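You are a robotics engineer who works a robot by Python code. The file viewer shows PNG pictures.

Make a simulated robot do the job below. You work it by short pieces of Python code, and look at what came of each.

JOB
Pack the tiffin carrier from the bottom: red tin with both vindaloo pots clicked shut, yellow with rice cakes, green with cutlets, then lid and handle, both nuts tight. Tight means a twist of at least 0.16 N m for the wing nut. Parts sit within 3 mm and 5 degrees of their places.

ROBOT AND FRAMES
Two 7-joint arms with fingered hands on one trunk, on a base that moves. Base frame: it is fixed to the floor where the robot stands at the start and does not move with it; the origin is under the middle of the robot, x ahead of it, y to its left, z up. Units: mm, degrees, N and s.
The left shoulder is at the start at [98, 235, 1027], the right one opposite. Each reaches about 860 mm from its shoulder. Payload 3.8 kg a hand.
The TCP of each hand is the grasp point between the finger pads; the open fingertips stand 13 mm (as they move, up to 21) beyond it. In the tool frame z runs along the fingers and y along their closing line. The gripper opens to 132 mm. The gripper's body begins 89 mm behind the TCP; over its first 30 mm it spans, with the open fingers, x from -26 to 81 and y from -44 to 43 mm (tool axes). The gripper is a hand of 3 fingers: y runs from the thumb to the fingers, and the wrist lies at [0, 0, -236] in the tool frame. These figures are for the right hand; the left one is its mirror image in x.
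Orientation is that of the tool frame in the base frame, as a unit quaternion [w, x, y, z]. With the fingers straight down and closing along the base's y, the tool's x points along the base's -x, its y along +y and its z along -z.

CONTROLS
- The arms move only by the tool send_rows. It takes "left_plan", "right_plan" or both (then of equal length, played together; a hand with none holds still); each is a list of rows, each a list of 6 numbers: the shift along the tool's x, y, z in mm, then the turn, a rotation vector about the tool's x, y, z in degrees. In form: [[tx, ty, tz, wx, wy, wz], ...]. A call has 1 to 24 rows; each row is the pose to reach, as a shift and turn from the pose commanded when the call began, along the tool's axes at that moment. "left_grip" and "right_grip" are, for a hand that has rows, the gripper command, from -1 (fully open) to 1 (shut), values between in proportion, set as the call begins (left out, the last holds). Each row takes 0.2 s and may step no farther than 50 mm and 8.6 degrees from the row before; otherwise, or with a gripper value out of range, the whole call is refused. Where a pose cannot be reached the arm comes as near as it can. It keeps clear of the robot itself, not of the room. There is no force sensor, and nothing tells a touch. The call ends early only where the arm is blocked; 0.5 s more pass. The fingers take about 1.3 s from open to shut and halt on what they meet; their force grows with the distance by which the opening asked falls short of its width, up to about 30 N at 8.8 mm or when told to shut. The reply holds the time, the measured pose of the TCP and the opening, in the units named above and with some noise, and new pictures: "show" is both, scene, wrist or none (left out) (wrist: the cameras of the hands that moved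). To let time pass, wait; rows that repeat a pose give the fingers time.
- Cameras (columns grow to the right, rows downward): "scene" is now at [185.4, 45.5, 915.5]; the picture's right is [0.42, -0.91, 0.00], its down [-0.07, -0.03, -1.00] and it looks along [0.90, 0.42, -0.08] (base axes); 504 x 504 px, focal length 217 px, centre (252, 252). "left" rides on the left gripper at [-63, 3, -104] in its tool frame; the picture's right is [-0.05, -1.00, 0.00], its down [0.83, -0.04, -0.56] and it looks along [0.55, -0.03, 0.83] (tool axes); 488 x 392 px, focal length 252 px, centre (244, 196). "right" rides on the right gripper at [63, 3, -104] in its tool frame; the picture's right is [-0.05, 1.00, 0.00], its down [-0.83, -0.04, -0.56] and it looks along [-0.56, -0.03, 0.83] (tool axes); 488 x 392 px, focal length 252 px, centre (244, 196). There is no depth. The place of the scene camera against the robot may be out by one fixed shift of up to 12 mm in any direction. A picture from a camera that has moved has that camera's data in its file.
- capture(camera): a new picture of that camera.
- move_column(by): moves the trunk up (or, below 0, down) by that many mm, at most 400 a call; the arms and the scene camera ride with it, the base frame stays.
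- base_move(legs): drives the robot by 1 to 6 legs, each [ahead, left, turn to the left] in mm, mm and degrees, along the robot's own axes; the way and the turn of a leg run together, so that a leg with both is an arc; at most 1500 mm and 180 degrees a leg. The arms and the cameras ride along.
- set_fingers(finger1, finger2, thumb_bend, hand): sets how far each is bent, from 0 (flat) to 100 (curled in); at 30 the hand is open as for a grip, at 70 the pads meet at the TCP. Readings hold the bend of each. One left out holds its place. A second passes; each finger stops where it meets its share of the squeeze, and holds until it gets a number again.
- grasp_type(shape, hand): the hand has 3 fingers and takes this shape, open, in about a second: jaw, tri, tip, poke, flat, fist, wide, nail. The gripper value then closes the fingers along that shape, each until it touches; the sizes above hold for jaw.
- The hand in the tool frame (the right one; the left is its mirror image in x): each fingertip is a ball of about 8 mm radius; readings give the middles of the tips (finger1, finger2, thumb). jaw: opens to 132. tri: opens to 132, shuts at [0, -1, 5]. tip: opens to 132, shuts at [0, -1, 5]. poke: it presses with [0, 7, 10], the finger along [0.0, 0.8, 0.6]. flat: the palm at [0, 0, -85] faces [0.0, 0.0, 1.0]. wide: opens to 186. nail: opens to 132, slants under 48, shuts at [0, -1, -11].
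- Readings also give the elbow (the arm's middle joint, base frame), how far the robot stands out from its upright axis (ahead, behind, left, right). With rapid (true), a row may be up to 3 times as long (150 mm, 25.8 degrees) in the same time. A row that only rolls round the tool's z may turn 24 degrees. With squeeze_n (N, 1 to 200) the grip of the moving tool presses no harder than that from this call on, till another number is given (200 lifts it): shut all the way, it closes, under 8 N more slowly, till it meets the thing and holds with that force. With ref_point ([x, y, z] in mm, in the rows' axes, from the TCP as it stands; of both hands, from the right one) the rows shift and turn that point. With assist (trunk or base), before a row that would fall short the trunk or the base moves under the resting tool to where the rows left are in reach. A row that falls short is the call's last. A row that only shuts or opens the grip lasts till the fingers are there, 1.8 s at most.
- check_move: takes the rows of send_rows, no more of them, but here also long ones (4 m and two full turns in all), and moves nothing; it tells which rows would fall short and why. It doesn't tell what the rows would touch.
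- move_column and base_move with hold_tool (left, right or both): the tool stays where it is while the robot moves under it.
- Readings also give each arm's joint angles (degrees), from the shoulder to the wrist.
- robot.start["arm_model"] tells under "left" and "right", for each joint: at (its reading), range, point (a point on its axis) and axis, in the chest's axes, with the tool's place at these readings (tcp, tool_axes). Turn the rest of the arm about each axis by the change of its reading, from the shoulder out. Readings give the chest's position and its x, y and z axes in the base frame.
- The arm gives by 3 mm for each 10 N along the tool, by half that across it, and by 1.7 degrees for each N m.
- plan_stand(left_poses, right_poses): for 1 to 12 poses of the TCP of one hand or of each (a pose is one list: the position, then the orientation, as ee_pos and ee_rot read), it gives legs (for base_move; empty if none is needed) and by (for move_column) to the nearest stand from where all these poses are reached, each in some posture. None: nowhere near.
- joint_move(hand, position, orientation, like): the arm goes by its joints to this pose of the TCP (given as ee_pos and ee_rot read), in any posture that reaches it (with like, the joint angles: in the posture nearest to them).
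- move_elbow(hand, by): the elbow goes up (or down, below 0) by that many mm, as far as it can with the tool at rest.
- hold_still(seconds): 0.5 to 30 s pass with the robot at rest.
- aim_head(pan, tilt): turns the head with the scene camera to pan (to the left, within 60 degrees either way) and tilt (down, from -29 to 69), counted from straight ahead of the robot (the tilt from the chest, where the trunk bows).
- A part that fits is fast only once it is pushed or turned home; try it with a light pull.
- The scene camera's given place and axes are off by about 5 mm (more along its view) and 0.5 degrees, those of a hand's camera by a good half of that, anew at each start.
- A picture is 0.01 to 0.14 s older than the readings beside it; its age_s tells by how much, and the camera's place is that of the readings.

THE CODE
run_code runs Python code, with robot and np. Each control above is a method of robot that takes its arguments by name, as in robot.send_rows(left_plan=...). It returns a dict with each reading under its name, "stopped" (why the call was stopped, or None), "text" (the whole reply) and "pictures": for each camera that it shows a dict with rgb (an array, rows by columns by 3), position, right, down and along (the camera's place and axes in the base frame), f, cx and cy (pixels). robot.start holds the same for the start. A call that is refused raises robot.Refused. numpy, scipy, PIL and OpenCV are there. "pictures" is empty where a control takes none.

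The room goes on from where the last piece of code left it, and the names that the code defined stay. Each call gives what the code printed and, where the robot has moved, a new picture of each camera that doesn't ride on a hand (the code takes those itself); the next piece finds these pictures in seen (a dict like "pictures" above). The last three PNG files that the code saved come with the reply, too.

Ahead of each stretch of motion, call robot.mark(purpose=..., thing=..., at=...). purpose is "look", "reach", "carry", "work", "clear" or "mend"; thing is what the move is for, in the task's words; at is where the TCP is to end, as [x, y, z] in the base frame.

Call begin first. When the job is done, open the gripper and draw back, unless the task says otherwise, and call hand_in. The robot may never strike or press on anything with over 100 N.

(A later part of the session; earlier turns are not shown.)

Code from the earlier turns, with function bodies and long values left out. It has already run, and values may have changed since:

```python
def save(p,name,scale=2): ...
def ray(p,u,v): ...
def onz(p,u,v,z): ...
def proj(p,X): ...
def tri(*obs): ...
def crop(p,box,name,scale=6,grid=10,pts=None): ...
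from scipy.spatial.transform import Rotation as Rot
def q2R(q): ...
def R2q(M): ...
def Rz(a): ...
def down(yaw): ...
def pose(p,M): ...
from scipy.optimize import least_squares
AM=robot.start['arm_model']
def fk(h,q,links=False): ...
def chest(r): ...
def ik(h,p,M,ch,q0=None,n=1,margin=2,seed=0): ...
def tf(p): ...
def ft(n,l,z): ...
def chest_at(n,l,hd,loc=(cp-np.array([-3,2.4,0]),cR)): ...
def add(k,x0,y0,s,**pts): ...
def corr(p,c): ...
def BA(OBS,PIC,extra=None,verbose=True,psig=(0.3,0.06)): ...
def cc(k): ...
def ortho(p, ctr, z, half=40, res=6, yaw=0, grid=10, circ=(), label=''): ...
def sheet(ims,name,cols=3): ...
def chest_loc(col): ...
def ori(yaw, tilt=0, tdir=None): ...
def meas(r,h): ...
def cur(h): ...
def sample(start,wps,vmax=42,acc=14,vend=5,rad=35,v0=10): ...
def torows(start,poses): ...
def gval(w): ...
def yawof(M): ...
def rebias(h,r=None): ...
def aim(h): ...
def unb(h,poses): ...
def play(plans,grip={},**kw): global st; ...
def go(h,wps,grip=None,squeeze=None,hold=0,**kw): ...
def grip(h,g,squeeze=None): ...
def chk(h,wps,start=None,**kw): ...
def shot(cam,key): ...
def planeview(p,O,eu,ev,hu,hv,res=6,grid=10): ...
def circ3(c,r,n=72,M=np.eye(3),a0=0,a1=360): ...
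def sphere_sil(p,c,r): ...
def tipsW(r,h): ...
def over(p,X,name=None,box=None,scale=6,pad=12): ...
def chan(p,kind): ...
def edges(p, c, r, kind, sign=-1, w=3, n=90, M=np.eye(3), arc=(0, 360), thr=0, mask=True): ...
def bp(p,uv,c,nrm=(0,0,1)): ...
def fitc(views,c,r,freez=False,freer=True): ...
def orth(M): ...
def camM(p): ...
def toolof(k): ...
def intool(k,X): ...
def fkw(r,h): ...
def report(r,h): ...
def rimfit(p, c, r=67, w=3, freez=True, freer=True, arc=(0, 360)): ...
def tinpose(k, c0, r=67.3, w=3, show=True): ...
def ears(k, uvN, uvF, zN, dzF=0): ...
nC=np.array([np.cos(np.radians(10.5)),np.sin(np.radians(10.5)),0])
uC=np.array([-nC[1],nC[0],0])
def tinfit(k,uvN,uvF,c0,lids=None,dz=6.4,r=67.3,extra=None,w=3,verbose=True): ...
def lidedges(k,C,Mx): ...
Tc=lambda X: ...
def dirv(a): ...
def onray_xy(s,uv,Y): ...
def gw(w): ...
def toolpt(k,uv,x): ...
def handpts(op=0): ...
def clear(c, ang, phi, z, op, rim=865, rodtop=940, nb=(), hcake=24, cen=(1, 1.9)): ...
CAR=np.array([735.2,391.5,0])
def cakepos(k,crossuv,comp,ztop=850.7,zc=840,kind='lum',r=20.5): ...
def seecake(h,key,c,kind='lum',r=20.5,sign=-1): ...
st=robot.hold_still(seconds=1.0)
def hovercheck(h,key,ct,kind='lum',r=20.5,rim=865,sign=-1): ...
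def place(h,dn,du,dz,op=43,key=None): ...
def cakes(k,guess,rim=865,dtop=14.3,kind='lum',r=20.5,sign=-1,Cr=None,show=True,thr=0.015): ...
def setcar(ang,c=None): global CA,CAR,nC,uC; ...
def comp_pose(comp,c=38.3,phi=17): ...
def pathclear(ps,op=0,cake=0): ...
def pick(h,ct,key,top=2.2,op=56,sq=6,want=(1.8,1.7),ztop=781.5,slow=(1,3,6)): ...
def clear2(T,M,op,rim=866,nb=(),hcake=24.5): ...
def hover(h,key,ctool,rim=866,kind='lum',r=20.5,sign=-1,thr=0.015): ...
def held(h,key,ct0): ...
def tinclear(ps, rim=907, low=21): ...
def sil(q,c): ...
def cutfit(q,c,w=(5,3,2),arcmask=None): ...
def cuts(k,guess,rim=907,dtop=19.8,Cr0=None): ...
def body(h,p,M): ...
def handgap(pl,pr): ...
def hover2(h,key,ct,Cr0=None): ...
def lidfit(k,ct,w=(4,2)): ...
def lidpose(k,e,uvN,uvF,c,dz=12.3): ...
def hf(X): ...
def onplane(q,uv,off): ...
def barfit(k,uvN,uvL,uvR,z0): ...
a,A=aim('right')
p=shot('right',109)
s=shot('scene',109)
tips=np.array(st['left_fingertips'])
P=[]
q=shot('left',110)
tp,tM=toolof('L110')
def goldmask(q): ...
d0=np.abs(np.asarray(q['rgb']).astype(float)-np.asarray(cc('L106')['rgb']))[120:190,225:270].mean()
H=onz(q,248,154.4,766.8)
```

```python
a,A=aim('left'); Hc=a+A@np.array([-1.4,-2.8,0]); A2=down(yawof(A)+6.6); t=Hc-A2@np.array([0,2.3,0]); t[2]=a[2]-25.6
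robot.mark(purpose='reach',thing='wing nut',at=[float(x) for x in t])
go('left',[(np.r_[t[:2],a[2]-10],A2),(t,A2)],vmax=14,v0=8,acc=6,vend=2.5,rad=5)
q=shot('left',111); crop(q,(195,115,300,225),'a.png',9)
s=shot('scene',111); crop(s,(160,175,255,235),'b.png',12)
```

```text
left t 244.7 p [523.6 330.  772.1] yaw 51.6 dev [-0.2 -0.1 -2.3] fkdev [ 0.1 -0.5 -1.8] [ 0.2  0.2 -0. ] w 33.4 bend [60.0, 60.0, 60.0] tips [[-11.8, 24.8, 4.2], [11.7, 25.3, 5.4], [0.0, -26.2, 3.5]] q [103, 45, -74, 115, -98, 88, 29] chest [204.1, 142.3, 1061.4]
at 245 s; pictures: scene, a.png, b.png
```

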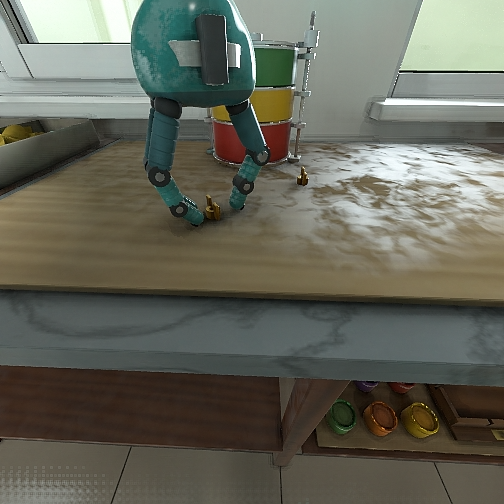

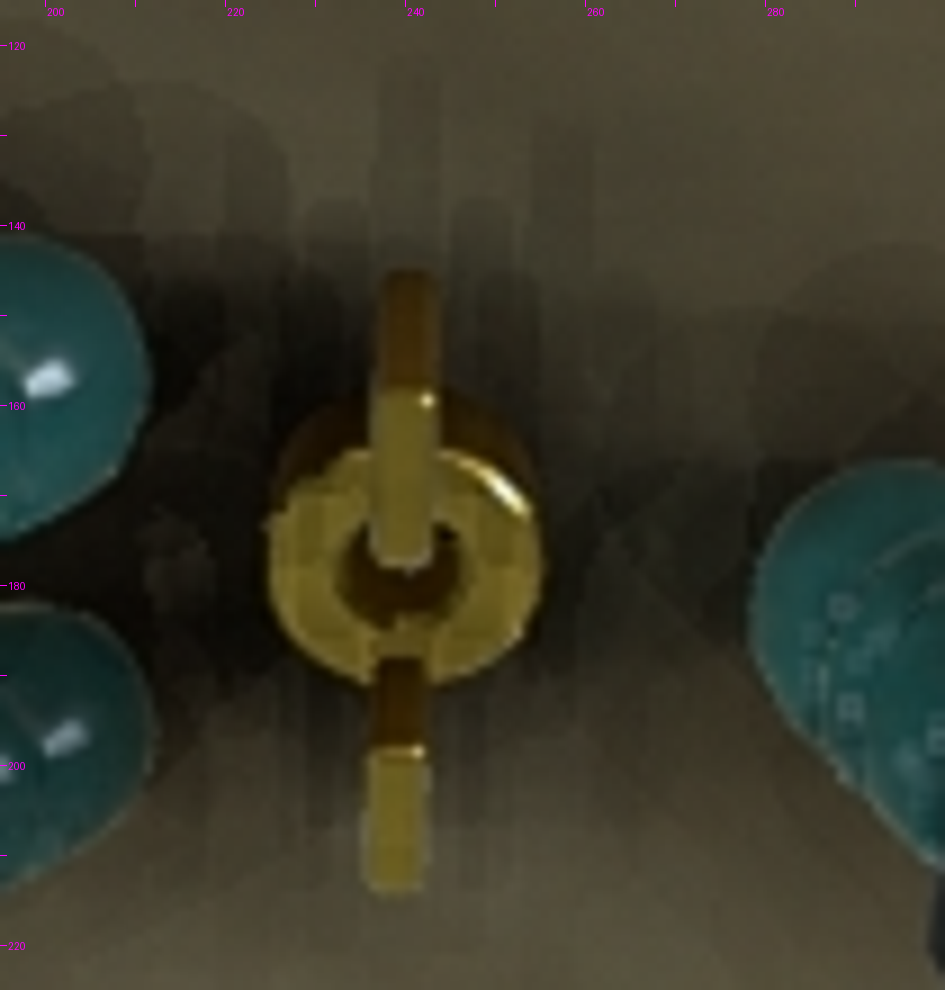

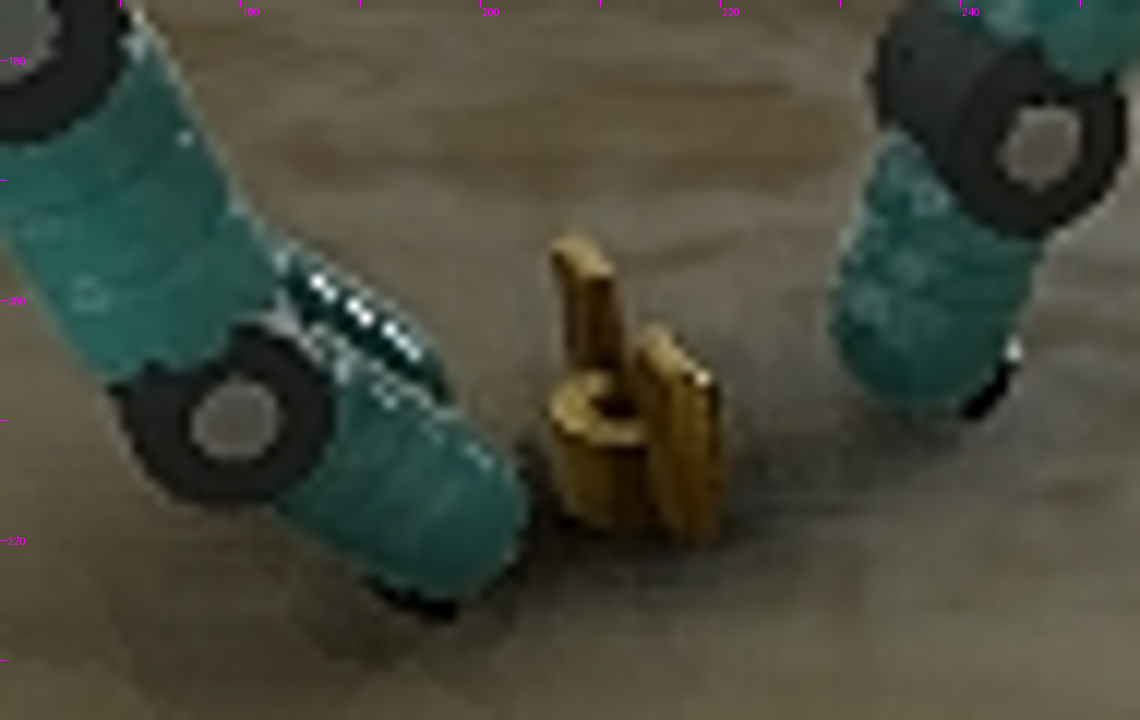

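```python
def nutfit(k,no,ni,fi,fo,hub,nb=None,free=False,z0=16):
    # no/ni/fi/fo: middles of the wing tops' ends (near outer ... far outer); hub: points on the hub's top edge; nb: near wing's lower outer corner
    q=cc(k); tp,tM=toolof(k); sx=1 if k[0]=='R' else -1
    ex=sx*tM[:,0]; y0=np.arctan2(ex[1],ex[0]); hub=np.array(hub,float)
    def un(x): return x[:3],Rot.from_rotvec([x[3],x[4],0]).as_matrix()@Rot.from_rotvec([0,0,x[5]]).as_matrix()
    def f(x):
        C,Mx=un(x); o=[proj(q,C+Mx@np.array([r,0,18.]))-np.array(uv) for r,uv in ((15.7,no),(5.6,ni),(-5.6,fi),(-15.7,fo)) if uv is not None]
        Ch=C+Mx[:,2]*8.5
        if len(hub): o.append(2*(np.linalg.norm(bp(q,hub,Ch,Mx[:,2])-Ch,axis=1)-7.9))
        if nb is not None: o.append(proj(q,C+Mx@np.array([15.7,0,2.5]))-np.array(nb))
        o.append(x[3:5]*(2 if free else 500)); return np.concatenate(o)
    s_=least_squares(f,np.r_[tp+tM@[0,2,z0],0,0,y0],x_scale=[1,1,1,.02,.02,.02]); C,Mx=un(s_.x)
    print(k,'base tool',intool(k,C).round(2),'world',C.round(1),'tilt(tool x,y) deg',np.degrees((tM.T@Mx[:,2])[:2]).round(1),'dir rel %.1f'%np.degrees(s_.x[5]-y0),'res',np.abs(s_.fun).max().round(2)); return C,Mx
for fr in (False,True):
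    nutfit('L110',(246.2,135),(247.1,152.7),(248.6,171),(249.4,185.7),[(234.8,154.6),(261.2,153.8),(240,164.2),(256,163.5)],(245.8,125.8),free=fr,z0=42)
    nutfit('L111',(240.3,158),(239.7,178.2),(239.3,197.8),(238.8,214),[(224.8,178),(255.2,178),(231,188.3),(249,188.3)],(240.5,145),free=fr)
```

```text
L110 base tool [-1.17 -2.71 42.43] world [521.4 333.  758.3] tilt(tool x,y) deg [-0.   0.2] dir rel 7.0 res 0.46
L111 base tool [ 0.2   1.6  16.44] world [520.6 332.1 758.6] tilt(tool x,y) deg [0.  0.3] dir rel 1.3 res 0.32
L110 base tool [-1.26 -2.71 42.34] world [521.4 333.1 758.4] tilt(tool x,y) deg [0.2 0.2] dir rel 7.0 res 0.43
L111 base tool [ 0.2   1.62 16.43] world [520.6 332.1 758.6] tilt(tool x,y) deg [0.  0.2] dir rel 1.3 res 0.33
at 245 s; pictures: none, as the robot has not moved
```

```python
grip('left',1,squeeze=8)
q=shot('left',112); crop(q,(195,115,300,225),'a.png',9)
a,A=aim('left'); LR=CAR+82*uC
robot.mark(purpose='carry',thing='wing nut',at=[float(LR[0]),float(LR[1]),955.])
play({'left':[(a+[0,0,z],A) for z in (3,9,17,25)]})
q=shot('left',113); crop(q,(195,115,300,225),'b.png',9)
s=shot('scene',113); crop(s,(160,150,255,230),'c.png',12)
```

```text
left t 246.2 p [523.7 330.1 772.4] yaw 51.6 dev [-0.1  0.  -2. ] fkdev [ 0.2 -0.5 -1.8] [ 0.2  0.2 -0. ] w 7.3 bend [68.0, 70.0, 67.0] tips [[-11.2, 11.4, 5.4], [11.5, 9.0, 4.7], [-0.3, -12.7, 3.9]] q [103, 45, -74, 115, -98, 88, 29] chest [204.2, 142.3, 1061.4]
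left t 247.4 p [524.8 328.6 799.5] yaw 51.6 dev [ 1.  -1.5  0.1] fkdev [ 0.9 -2.4 -0.6] [ 0.1  0.2 -0. ] w 5.9 bend [69.0, 70.0, 68.0] tips [[-11.7, 9.6, 3.8], [11.9, 8.5, 4.5], [-0.5, -9.8, 2.8]] q [105, 45, -72, 115, -95, 90, 30] chest [204.2, 142.2, 1061.4]
at 247 s; pictures: scene, a.png, b.png, c.png
```

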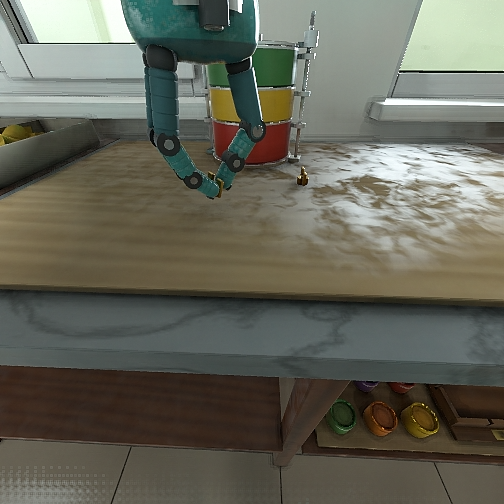

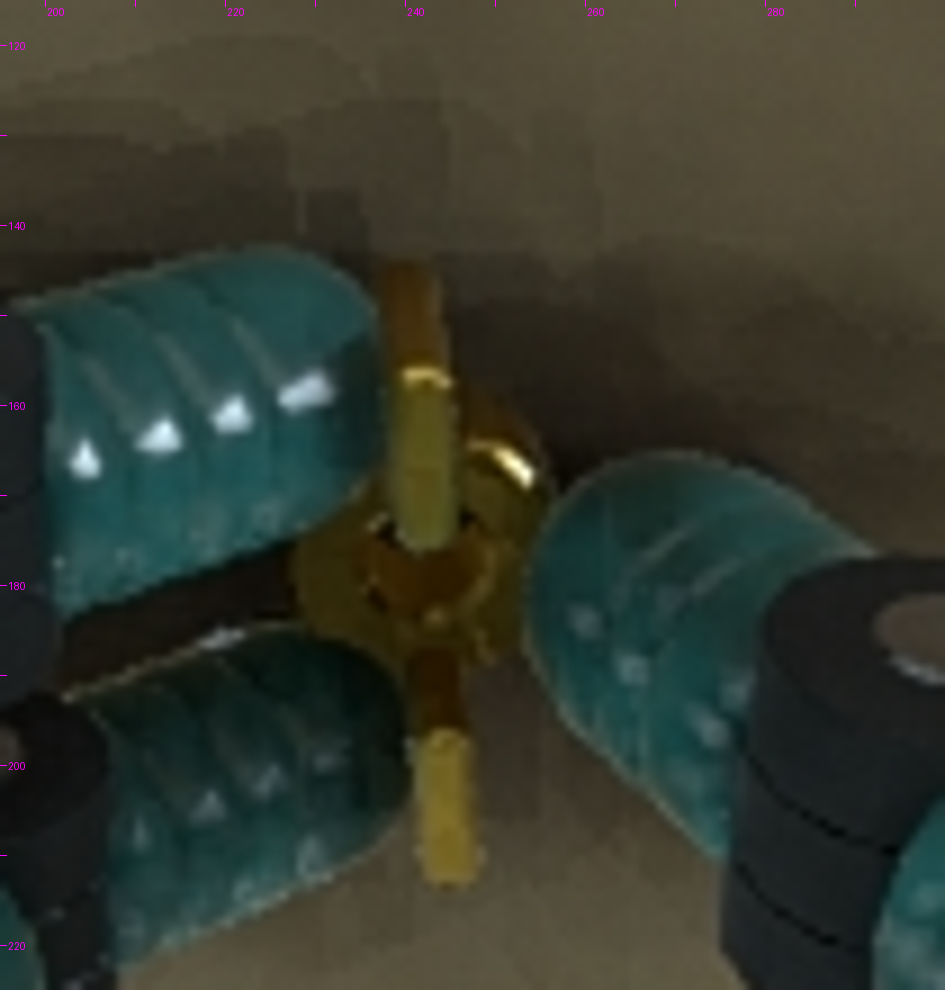

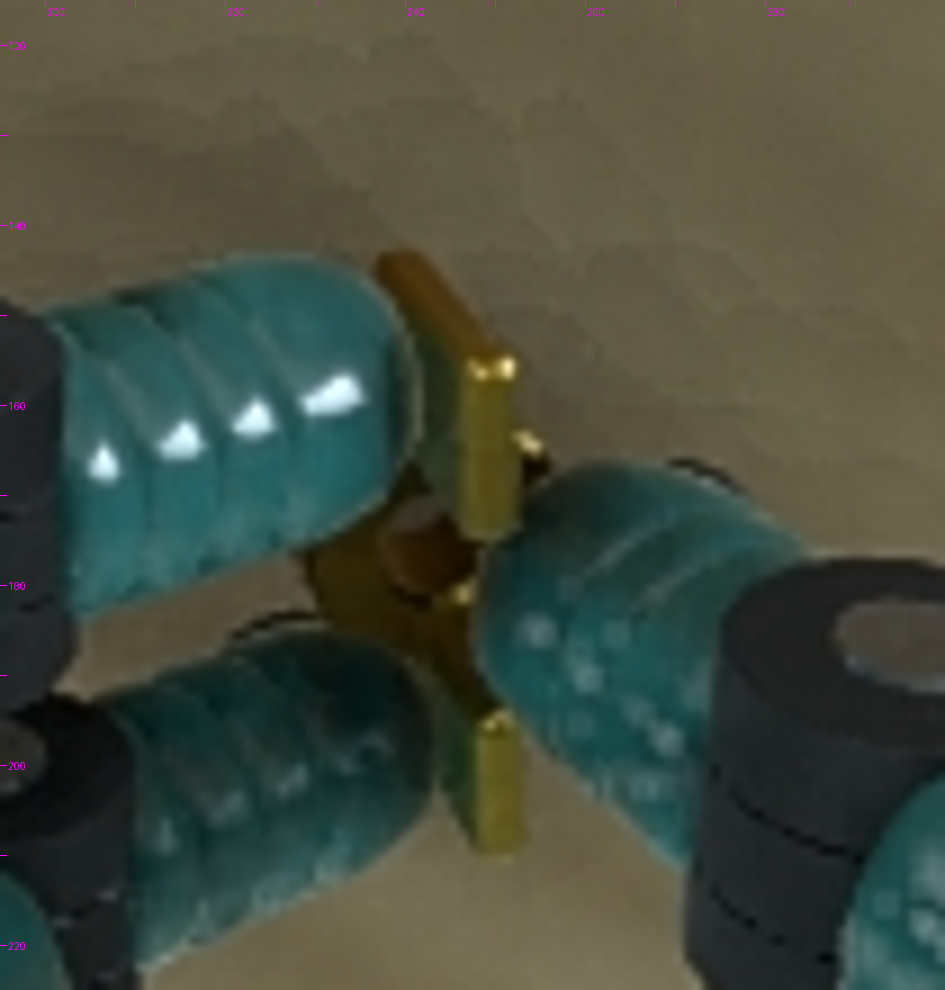

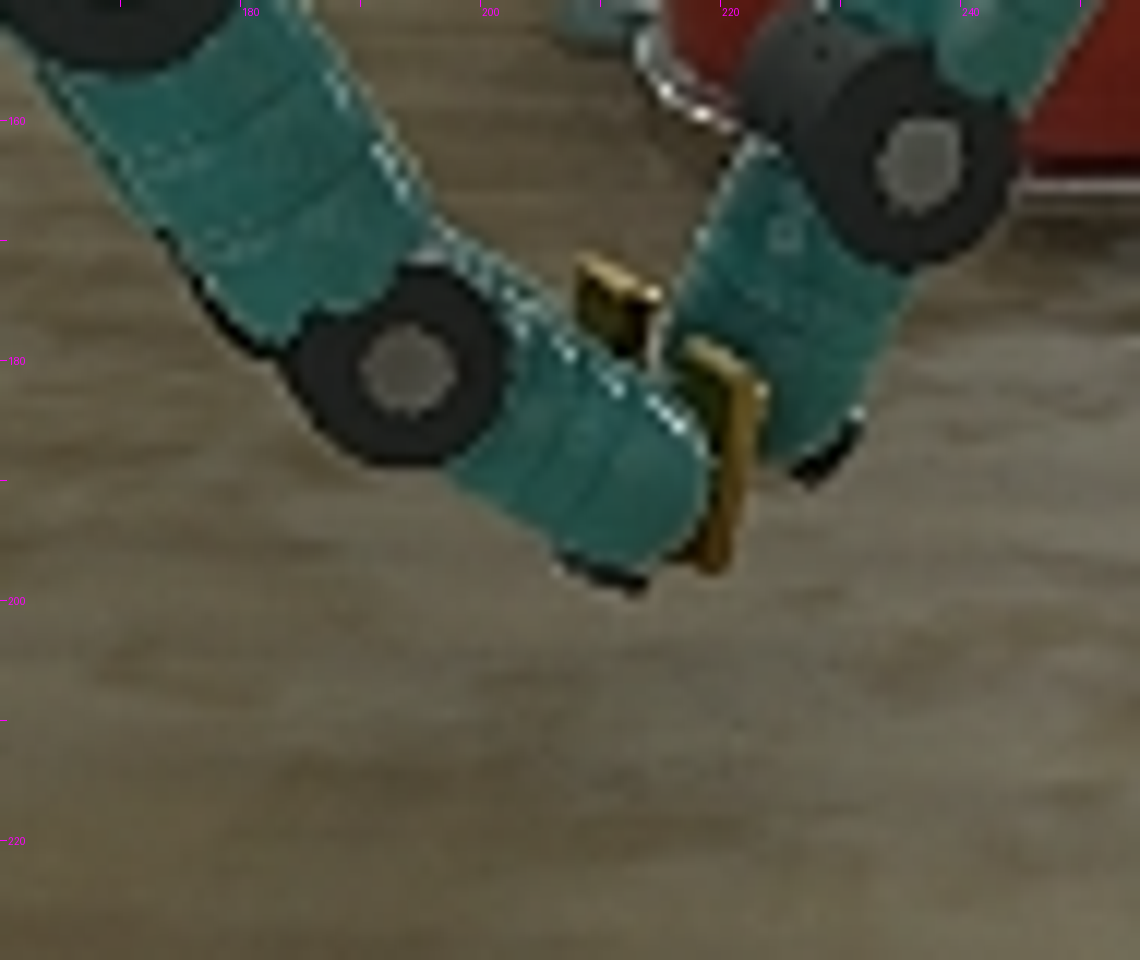

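```python
C,Mx=nutfit('L113',(249.5,155.3),(249.2,175),(250.2,194.2),(250.3,210),[(228.8,177.5),(231,183)],(239.7,143.2),free=True)
def nutpts(C,Mx):
    P=[circ3(C+Mx[:,2]*8.5,7.9,30,Mx),circ3(C,7.9,30,Mx)]
    for sg in (1,-1):
        for y in (1.8,-1.8):
            c_=[(5.6,18),(15.7,18),(15.7,2.5),(7.9,2.5)]
            P.append(np.array([C+Mx@np.array([sg*(c_[i][0]*(1-f)+c_[i+1][0]*f),y,c_[i][1]*(1-f)+c_[i+1][1]*f]) for i in range(3) for f in np.linspace(0,1,7)]))
    return P
over(cc('L113'),nutpts(C,Mx),'a.png',box=(195,115,300,225),scale=9); over(cc('S113'),nutpts(C,Mx),'b.png',box=(190,160,245,210),scale=16)
cp,cR=chest(st)
for h in ('left','right'): print(h,cp+cR@np.array(AM[h]['point'][1]),AM[h]['range'])
```

```text
L113 base tool [ 0.04  2.06 18.35] world [520.7 331.  783.2] tilt(tool x,y) deg [ -0.9 -17. ] dir rel 4.6 res 0.53
left [ 147.53766  374.8319  1066.21644] [[-66.0, 170.0], [-23.0, 147.0], [-147.0, 147.0], [2.0, 144.0], [-164.0, 164.0], [-115.0, 115.0], [-172.0, 172.0]]
right [ 345.1757   -49.60548 1071.45176] [[-66.0, 170.0], [-23.0, 147.0], [-147.0, 147.0], [2.0, 144.0], [-164.0, 164.0], [-115.0, 115.0], [-172.0, 172.0]]
at 247 s; pictures: a.png, b.png
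```

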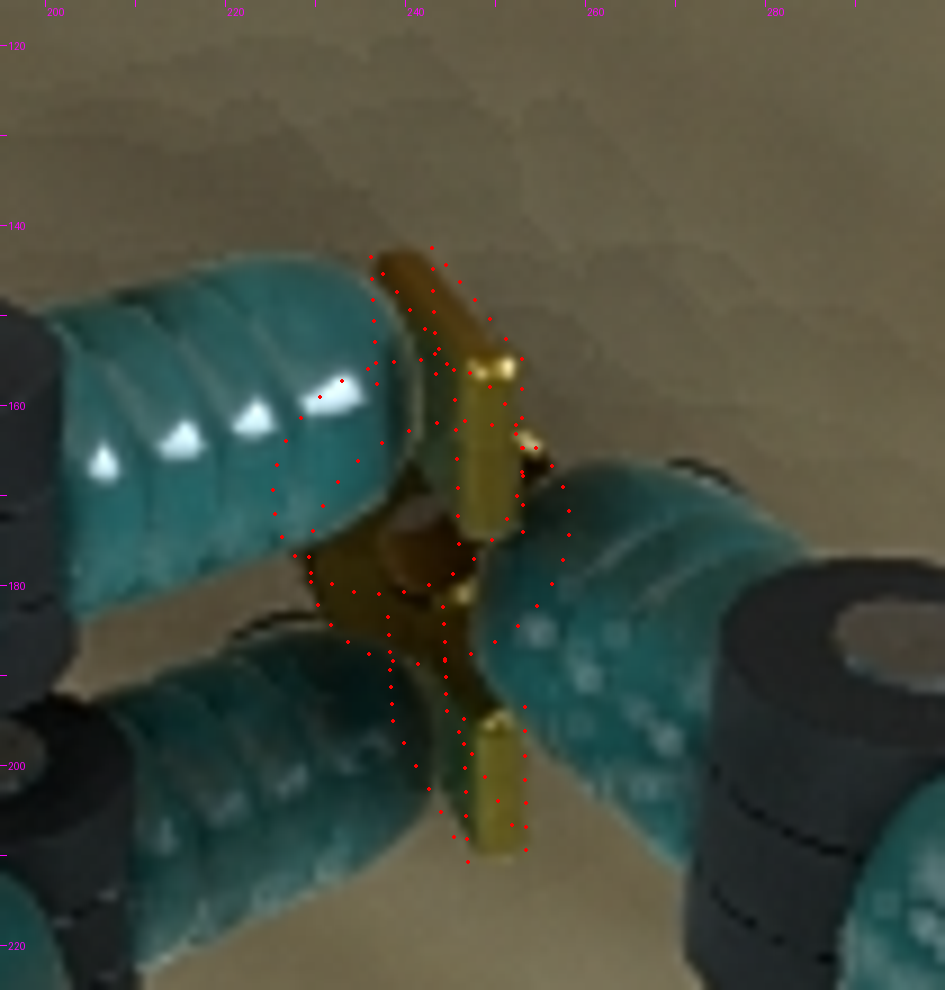

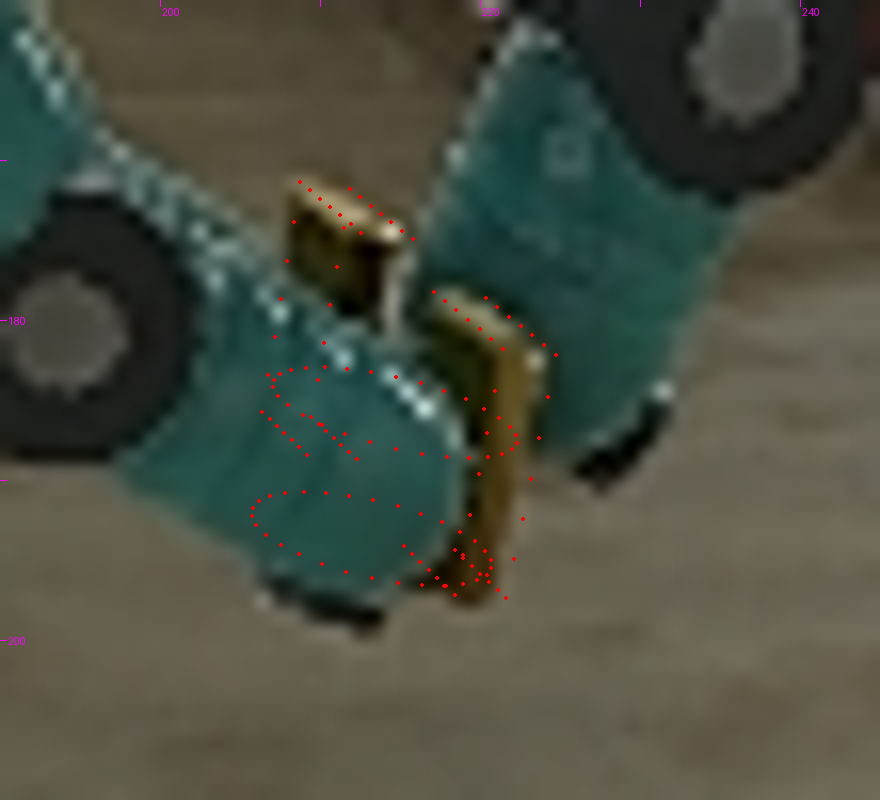

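```python
tp,tM=toolof('L113'); NUT={'left':(tM.T@(C-tp),tM.T@Mx)}
def nutpose(h,P,psi):
    c,R_=NUT[h]; M=Rz(psi)@R_.T; return np.array(P,float)-M@c,M
LR=CAR+82*uC; RR=CAR-82*uC
N,E=barfit('R109',(234.4,23.7),(237,268),(262,267.6),45); hN=intool('R109',N); relH=np.degrees(np.arctan2(*(E-N)[[1,0]]))-yawof(toolof('R109')[1])
Mt=down(CA+90-relH); tR=RR-Mt@hN; tR[2]=995; print(tR,yawof(Mt))
q0=np.array([125,25,-70,40,-90,100,30.])
for psi in (130,115,100,85,70,55,40,25,10,-5):
    P,M=nutpose('left',LR+[0,0,935],psi); q0[6]=psi-68; e,qq=ik('left',P,M,chest(st),q0)
    print(psi,P.round(0),round(e,1),qq.round(0),handgap([(P,M)],[(np.r_[tR[:2],971],Mt)]))
```

```text
R109 N [64.7   0.38 44.38] end [-109.8     0.54   43.03] dir 23.41 yaw 23.36 [ 706.9 -140.8  763.3]
[739.98451804 368.37003168 995.        ] 96.74843277733079
130 [725. 465. 953.] 0.0 [123.  42. -71.  72. -99.  94.  67.] [-14]
115 [725. 465. 953.] 0.0 [121.  45. -69.  75. -98.  91.  52.] [-2]
100 [724. 466. 953.] 0.0 [118.  47. -66.  76. -97.  89.  36.] [1]
85 [724. 467. 953.] 0.0 [117.  48. -63.  75. -94.  88.  19.] [5]
70 [725. 468. 953.] 0.0 [116.  48. -62.  72. -91.  87.   1.] [9]
55 [725. 469. 953.] 0.0 [115.  47. -60.  67. -87.  89. -18.] [12]
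40 [726. 470. 953.] 0.0 [115.  44. -57.  60. -86.  93. -37.] [14]
25 [726. 470. 953.] 0.0 [116.  41. -56.  52. -85.  97. -56.] [14]
10 [727. 470. 953.] 0.0 [120.  36. -61.  40. -81. 100. -76.] [13]
-5 [728. 470. 953.] 0.0 [ 124.   28.  -63.   21.  -82.  105. -101.] [15]
at 247 s; pictures: none, as the robot has not moved
```

```python
ar,Ar=aim('right'); al,Al=aim('left')
wr=[(ar+[0,0,60],Ar,35),(np.array([765.,120,1000]),down(65),50),(np.r_[tR[:2],1008],Mt,12),(tR,Mt)]
pr=sample((ar,Ar),wr,v0=6,acc=10,vmax=38,vend=3)
Pw,Mw=nutpose('left',LR+72*uC+[0,0,958],105); Pm,Mm=nutpose('left',[600,490,915],85)
wl=[(Pm,Mm,60),(Pw,Mw)]
pl=sample((al,Al),wl,v0=7,acc=5,vmax=22,vend=3)
print(len(pl),len(pr),handgap(pl,pr))
rods=[RR[:2],LR[:2]]
bar=np.array([[x,y,49.5] for x in np.arange(-110,76,5) for y in (-10.5,0,10.5)])
print([round(min(np.hypot(np.maximum(np.linalg.norm((p_+bar@M_.T)[:,:2]-r_,axis=1)-3,0),np.maximum((p_+bar@M_.T)[:,2]-940,0)).min() for r_ in rods)) for p_,M_ in pr])
print(pathclear(pl,-14),tinclear(pl,rim=925))
chk('left',wl); chk('right',wr)
```

```text
21 21 [403, 410, 417, 413, 396, 380, 364, 348, 333, 316, 295, 268, 235, 200, 163, 131, 104, 84, 72, 71, 71]
[381, 381, 379, 356, 316, 275, 236, 196, 158, 121, 83, 48, 25, 15, 16, 17, 17, 18, 16, 8, 6]
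54.8 47.6
13 rows; max err 0.0 end q [118.  52. -64.  72. -96.  91.  31.] min [105.  47. -71.  72. -96.  87.  30.] max [118.  67. -60. 116. -91.  91.  32.]
every row is in reach
left fingertips at the last pose, as now bent (base frame): [[706.0, 547.0, 969.0], [712.0, 524.0, 968.0], [726.0, 539.0, 976.0]]
18 rows; max err 0.0 end q [ 130.   29.  -69.   44.   94. -105. -116.] min [  88.   28.  -73.   44.   94. -108. -117.] max [131. 108. -62. 105. 104. -73. -68.]
every row is in reach
right fingertips at the last pose, as now bent (base frame): [[730.0, 355.0, 990.0], [726.0, 378.0, 989.0], [753.0, 369.0, 990.0]]
at 247 s; pictures: scene
```

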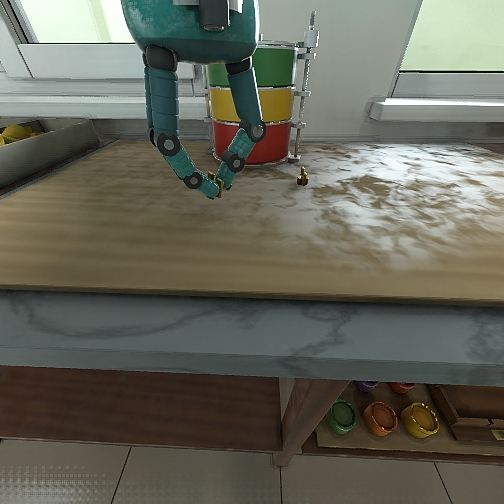

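```python
robot.mark(purpose='carry',thing='handle',at=[float(tR[0]),float(tR[1]),971.])
play({'right':pr})
p=shot('right',114); save(p,'a.png',2)
q=shot('left',114); over(q,nutpts(toolof('L114')[0]+toolof('L114')[1]@NUT['left'][0],toolof('L114')[1]@NUT['left'][1]),'b.png',box=(195,115,300,225),scale=9)
s=shot('scene',114); crop(s,(250,0,335,50),'c.png',12); print(st['left_width'],st['left_fingertips'])
```

```text
right t 252.0 p [740.8 369.  993.6] yaw 96.6 dev [ 0.8  0.6 -1.4] fkdev [ 2.5  0.4 -1.1] [-0.3  0.2 -0.1] w 9.7 bend [67.0, 67.0, 68.0] tips [[12.1, 12.7, 4.3], [-11.9, 13.6, 3.8], [0.3, -11.7, 3.9]] q [130, 29, -70, 44, 95, -105, -117] chest [205.2, 143.3, 1063.1]
5.8 [[-11.9, 9.2, 3.4], [12.0, 6.8, 3.3], [-0.5, -9.8, 2.8]]
at 252 s; pictures: scene, a.png, b.png, c.png
```

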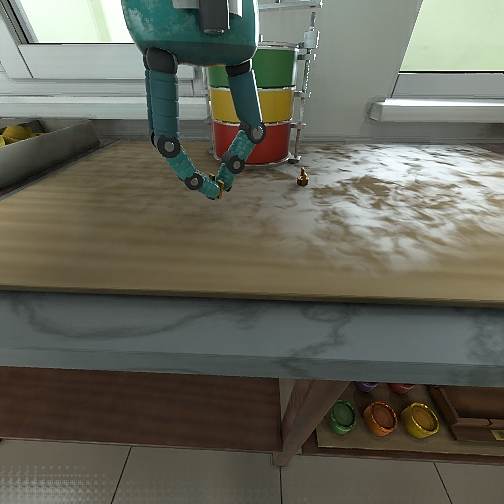

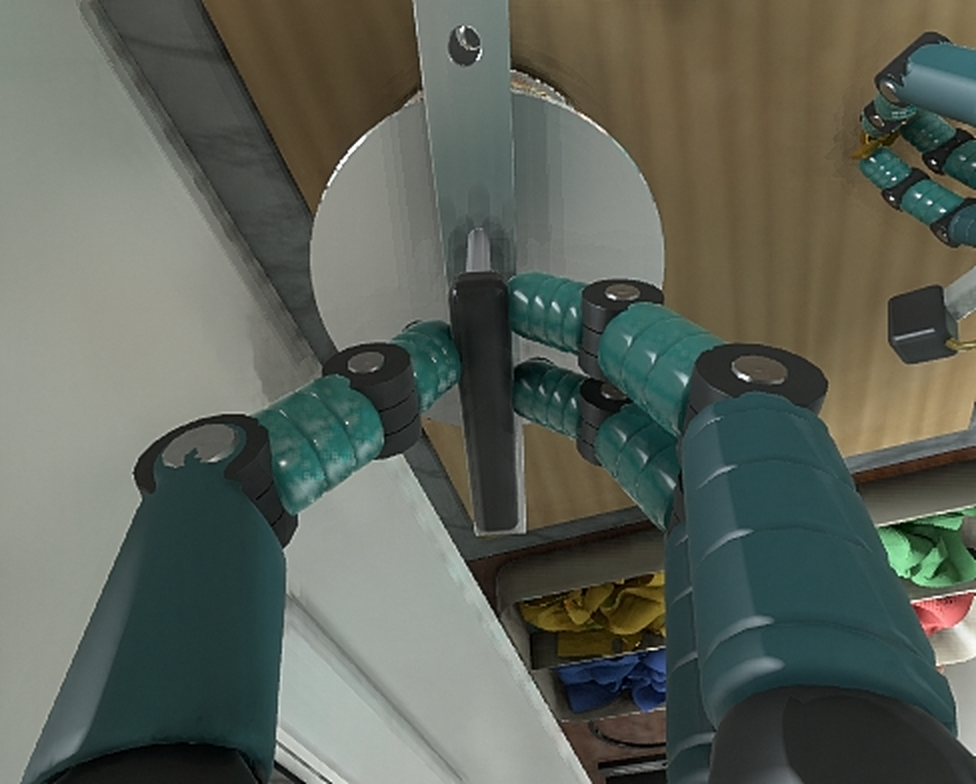

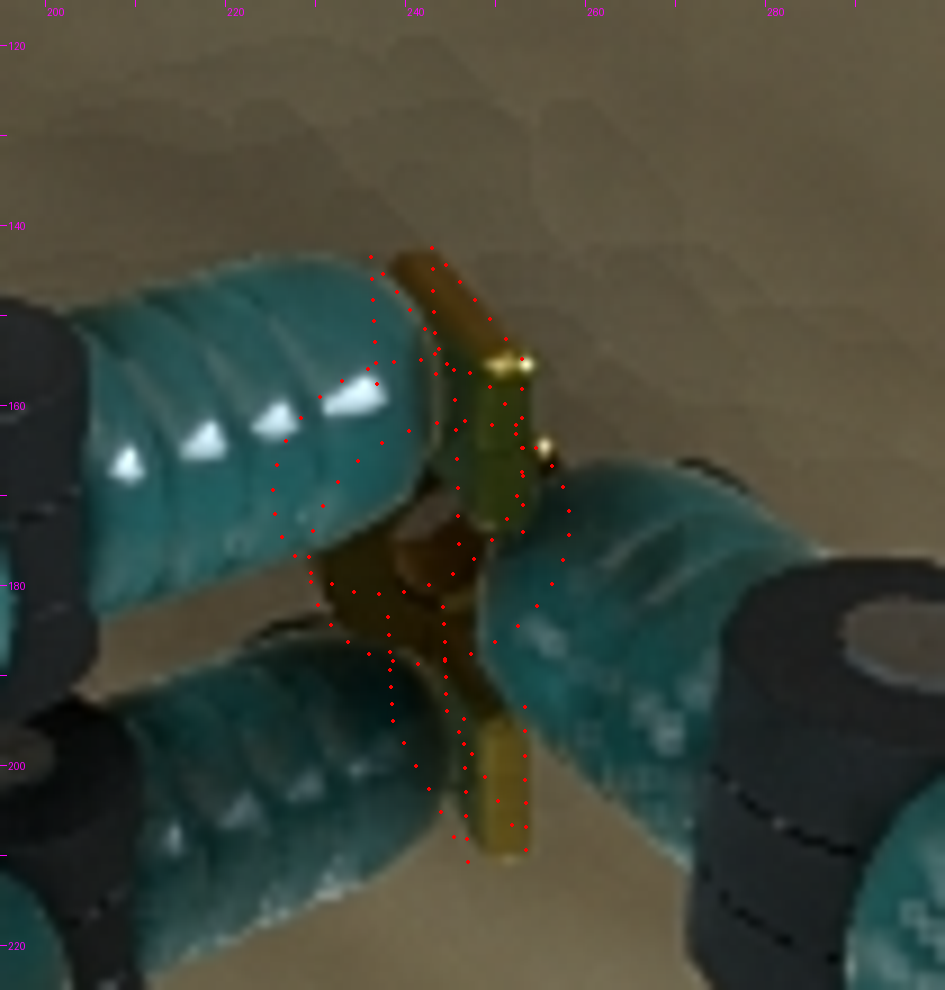

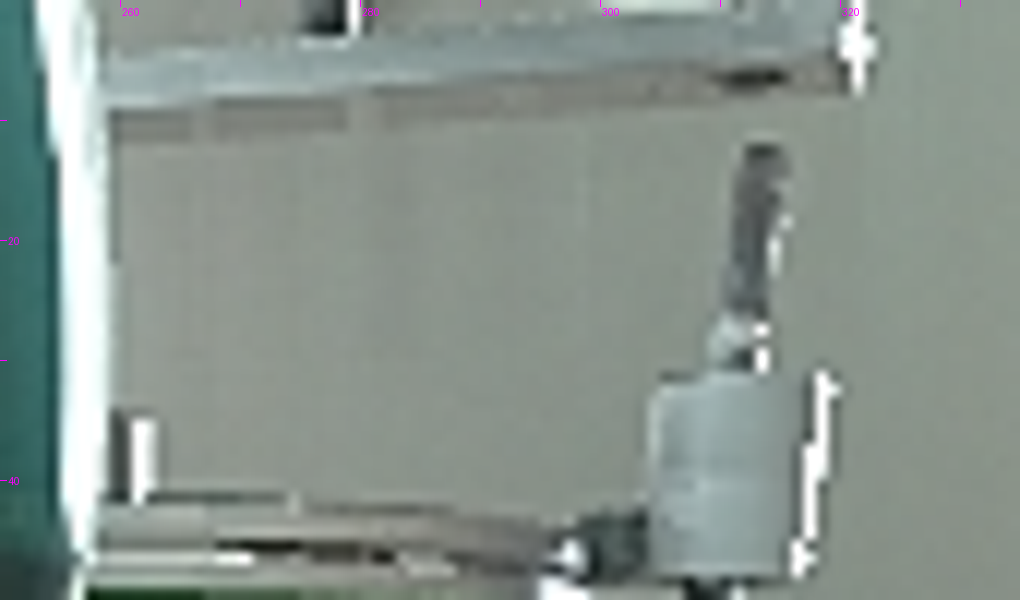

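```python
pl=sample(aim('left'),wl,v0=7,acc=8,vmax=32,vend=3)
robot.mark(purpose='carry',thing='wing nut',at=[float(x) for x in Pw])
play({'left':pl})
q=shot('left',115); save(q,'a.png',2); p=shot('right',115); crop(p,(200,0,270,60),'b.png',12)
s=shot('scene',115); crop(s,(165,0,335,50),'c.png',7)
```

```text
left t 255.7 p [715.8 535.5 978.9] yaw 100.2 dev [-0.1 -2.   2.8] fkdev [-0.3 -2.   2. ] [ 0.3 -0.3 -0. ] w 4.5 bend [71.0, 71.0, 68.0] tips [[-12.1, 7.3, 3.7], [11.9, 5.6, 4.0], [-0.4, -9.0, 3.2]] q [117, 52, -63, 72, -98, 91, 32] chest [203.0, 143.2, 1066.9]
at 256 s; pictures: scene, a.png, b.png, c.png
```

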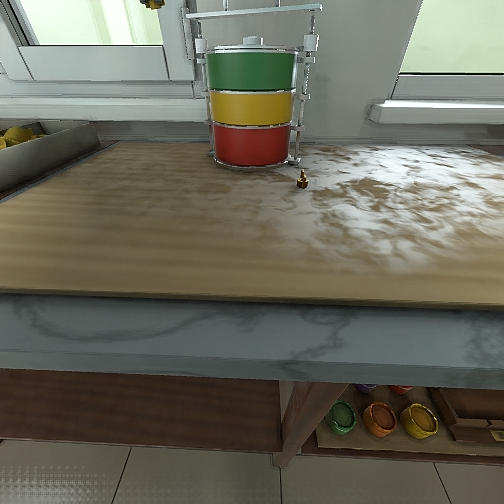

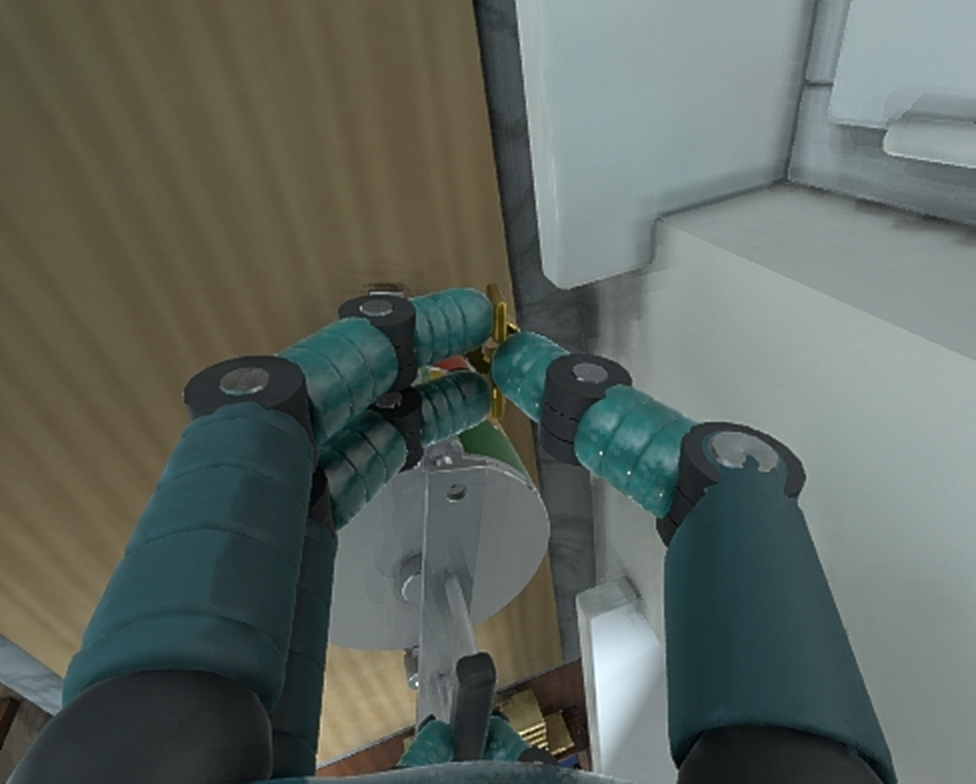

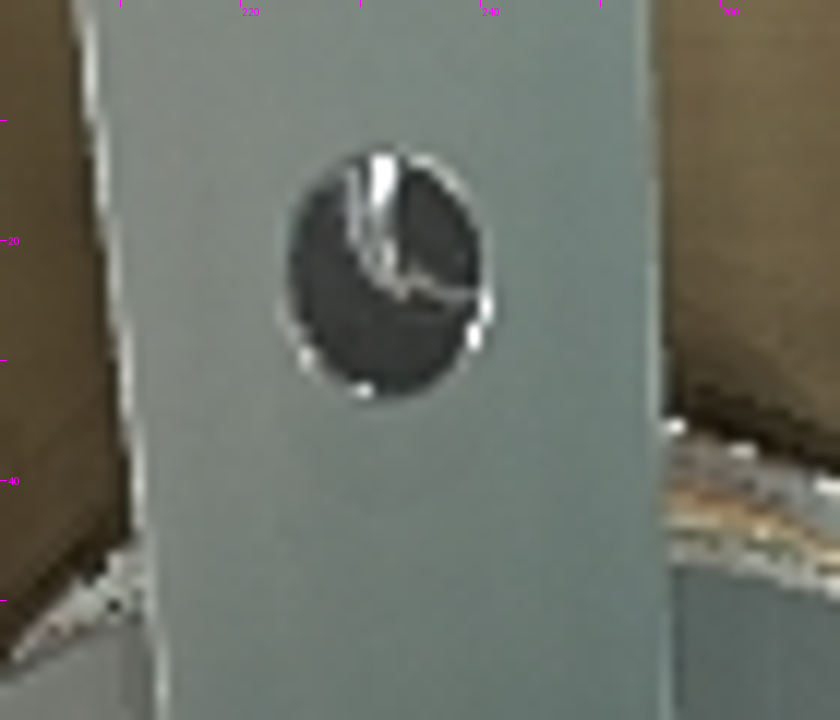

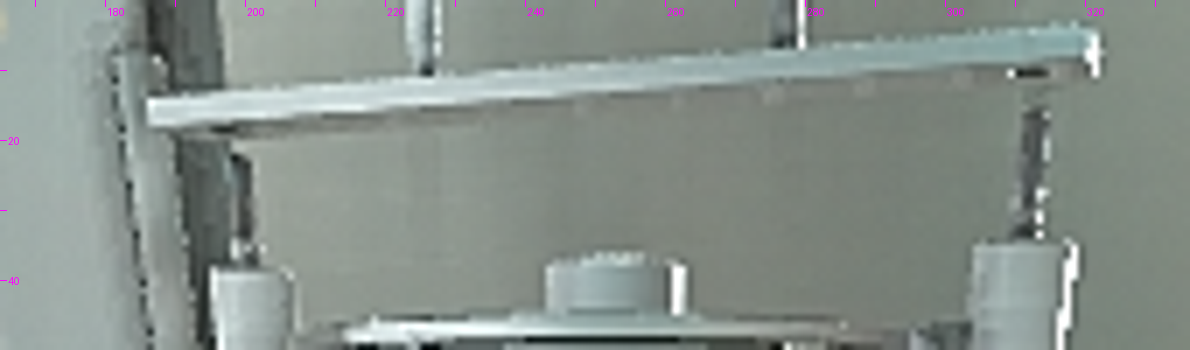

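```python
q=cc('L115'); crop(q,(195,205,260,265),'a.png',16)
tp,tM=toolof('L115'); over(q,nutpts(tp+tM@NUT['left'][0],tM@NUT['left'][1]),'b.png',box=(215,130,285,220),scale=11)
sheet_=[]; crop(s,(183,8,213,42),'c.png',24)
```

```text
at 256 s; pictures: a.png, b.png, c.png
```

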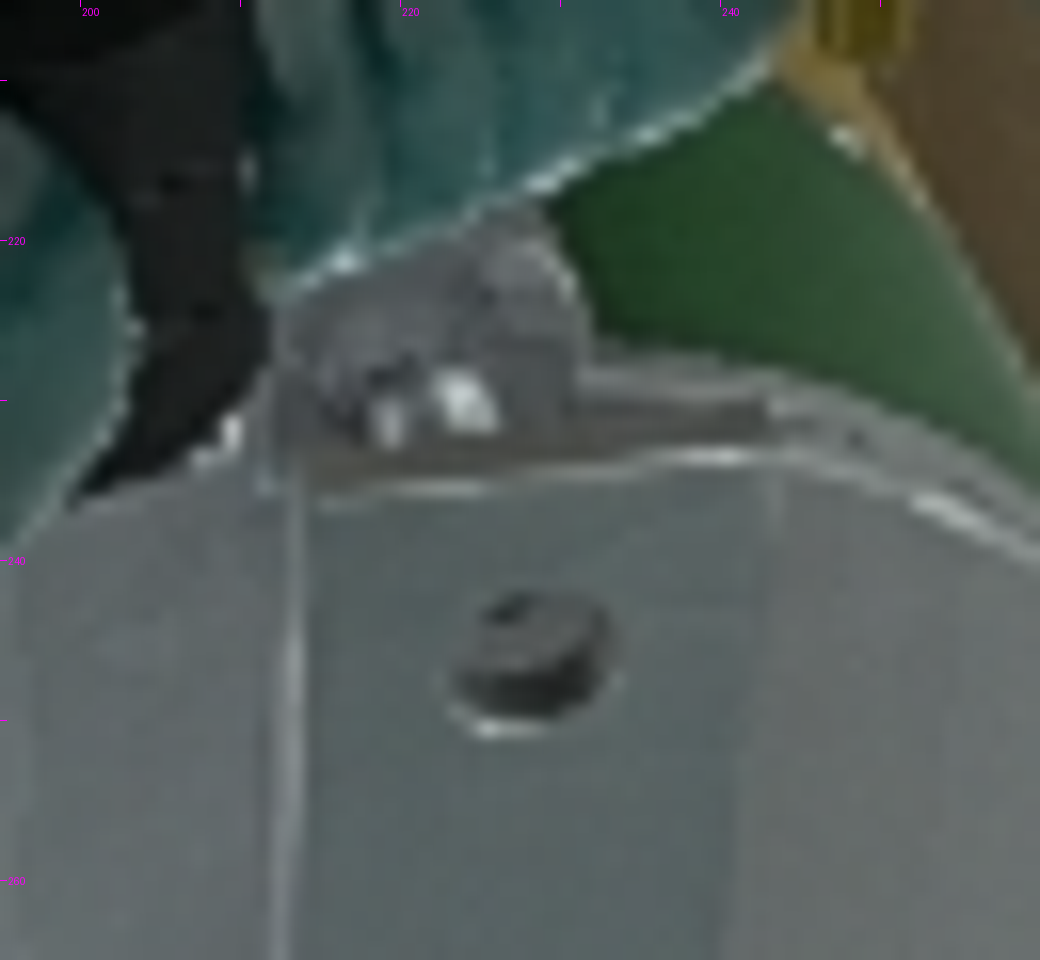

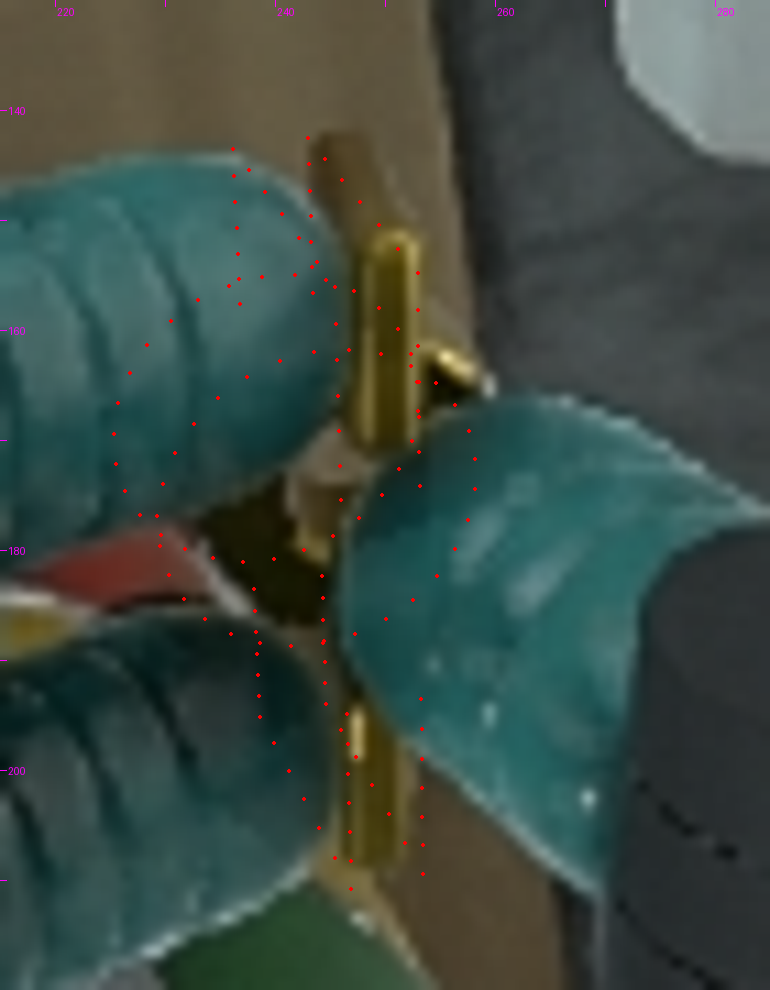

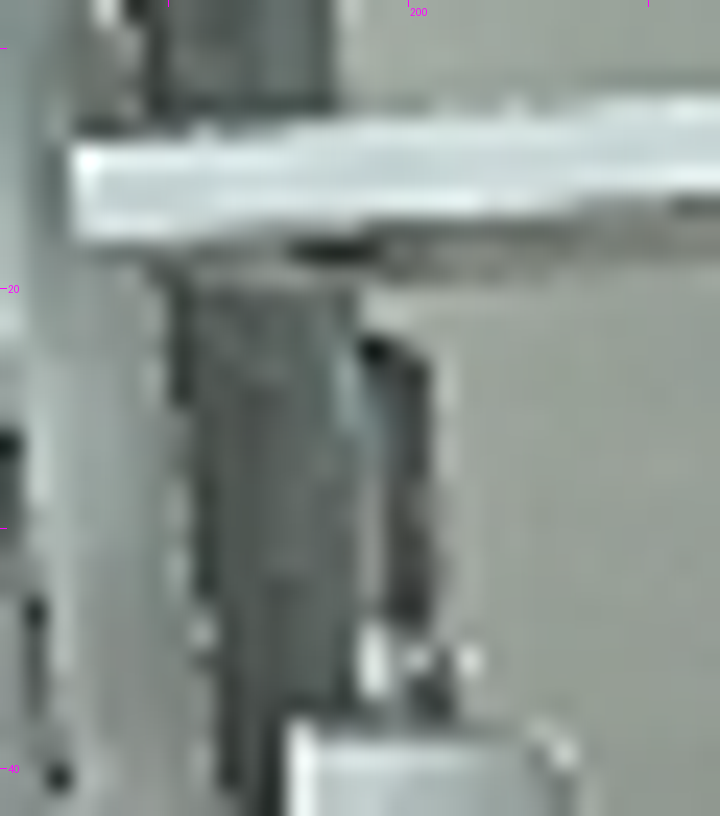

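```python
C,Mx=nutfit('L115',(250.5,151),(249.8,171),None,(248.8,209),[(232.7,177),(237,183.8),(243,186.7)],(246,142),free=True)
tp,tM=toolof('L115'); 
for tip in st['left_fingertips']: print('tip in nut frame',(Mx.T@(tp+tM@np.array(tip)-C)).round(1))
over(q,nutpts(C,Mx),'b.png',box=(215,130,285,220),scale=11)
# handle: near hole against right rod
p=cc('R115'); tpR,tMR=toolof('R115'); zb=tpR[2]-44.4
hN_=onz(p,232.1,22.8,zb); tip=onz(p,237.2,17.3,zb-9.5); print('near: dn %.1f du %.1f'%((tip-hN_)@nC,(tip-hN_)@uC))
# far hole against left rod
hF=onz(q,228.2,246.3,949.5); print(hF)
for z in (923,925,927): B=onz(q,221.8,231,z); print(z,B.round(1),'dn %.1f du %.1f'%((B-hF)@nC,(B-hF)@uC))
print(proj(q,np.array([hF-[0,0,z] for z in (0,10,20,25,30)])).round(1))
# scene
for nm,uh,ut,Y in (('L',(197.0,18.5),(199.0,22.3),LR),('R',(312.2,10.2),(313.3,15.6),RR)):
    a_,b_=onray_xy(s,uh,Y+[0,0,945]),onray_xy(s,ut,Y+[0,0,940]); lat=dirv(np.degrees(np.arctan2(*(Y-s['position'])[[1,0]]))-90)
    print(nm,'rod is right of hole by %.1f'%((b_-a_)@lat),'gap %.1f'%(a_[2]-b_[2]),'lat in n,u',(lat@nC).round(2),(lat@uC).round(2))
```

```text
L115 base tool [ 1.25 -1.24 21.45] world [723.2 535.7 957. ] tilt(tool x,y) deg [-6.  -6.4] dir rel 0.9 res 0.49
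tip in nut frame [11.8 10.1 18. ]
tip in nut frame [-12.1   9.1  15.4]
tip in nut frame [-0.5 -5.7 19.1]
near: dn -2.4 du -2.3
[727.98298788 470.33466543 949.5       ]
923 [731.  462.7 923. ] dn 2.1 du -8.0
925 [730.2 464.3 925. ] dn 1.5 du -6.2
927 [729.4 466.  927. ] dn 0.9 du -4.5
[[228.2 246.3]
 [224.8 237.1]
 [221.7 228.7]
 [220.3 224.7]
 [218.9 220.9]]
L rod is right of hole by 2.3 gap 3.8 lat in n,u 0.46 -0.89
R rod is right of hole by 2.2 gap 4.7 lat in n,u 0.12 -0.99
at 256 s; pictures: b.png
```

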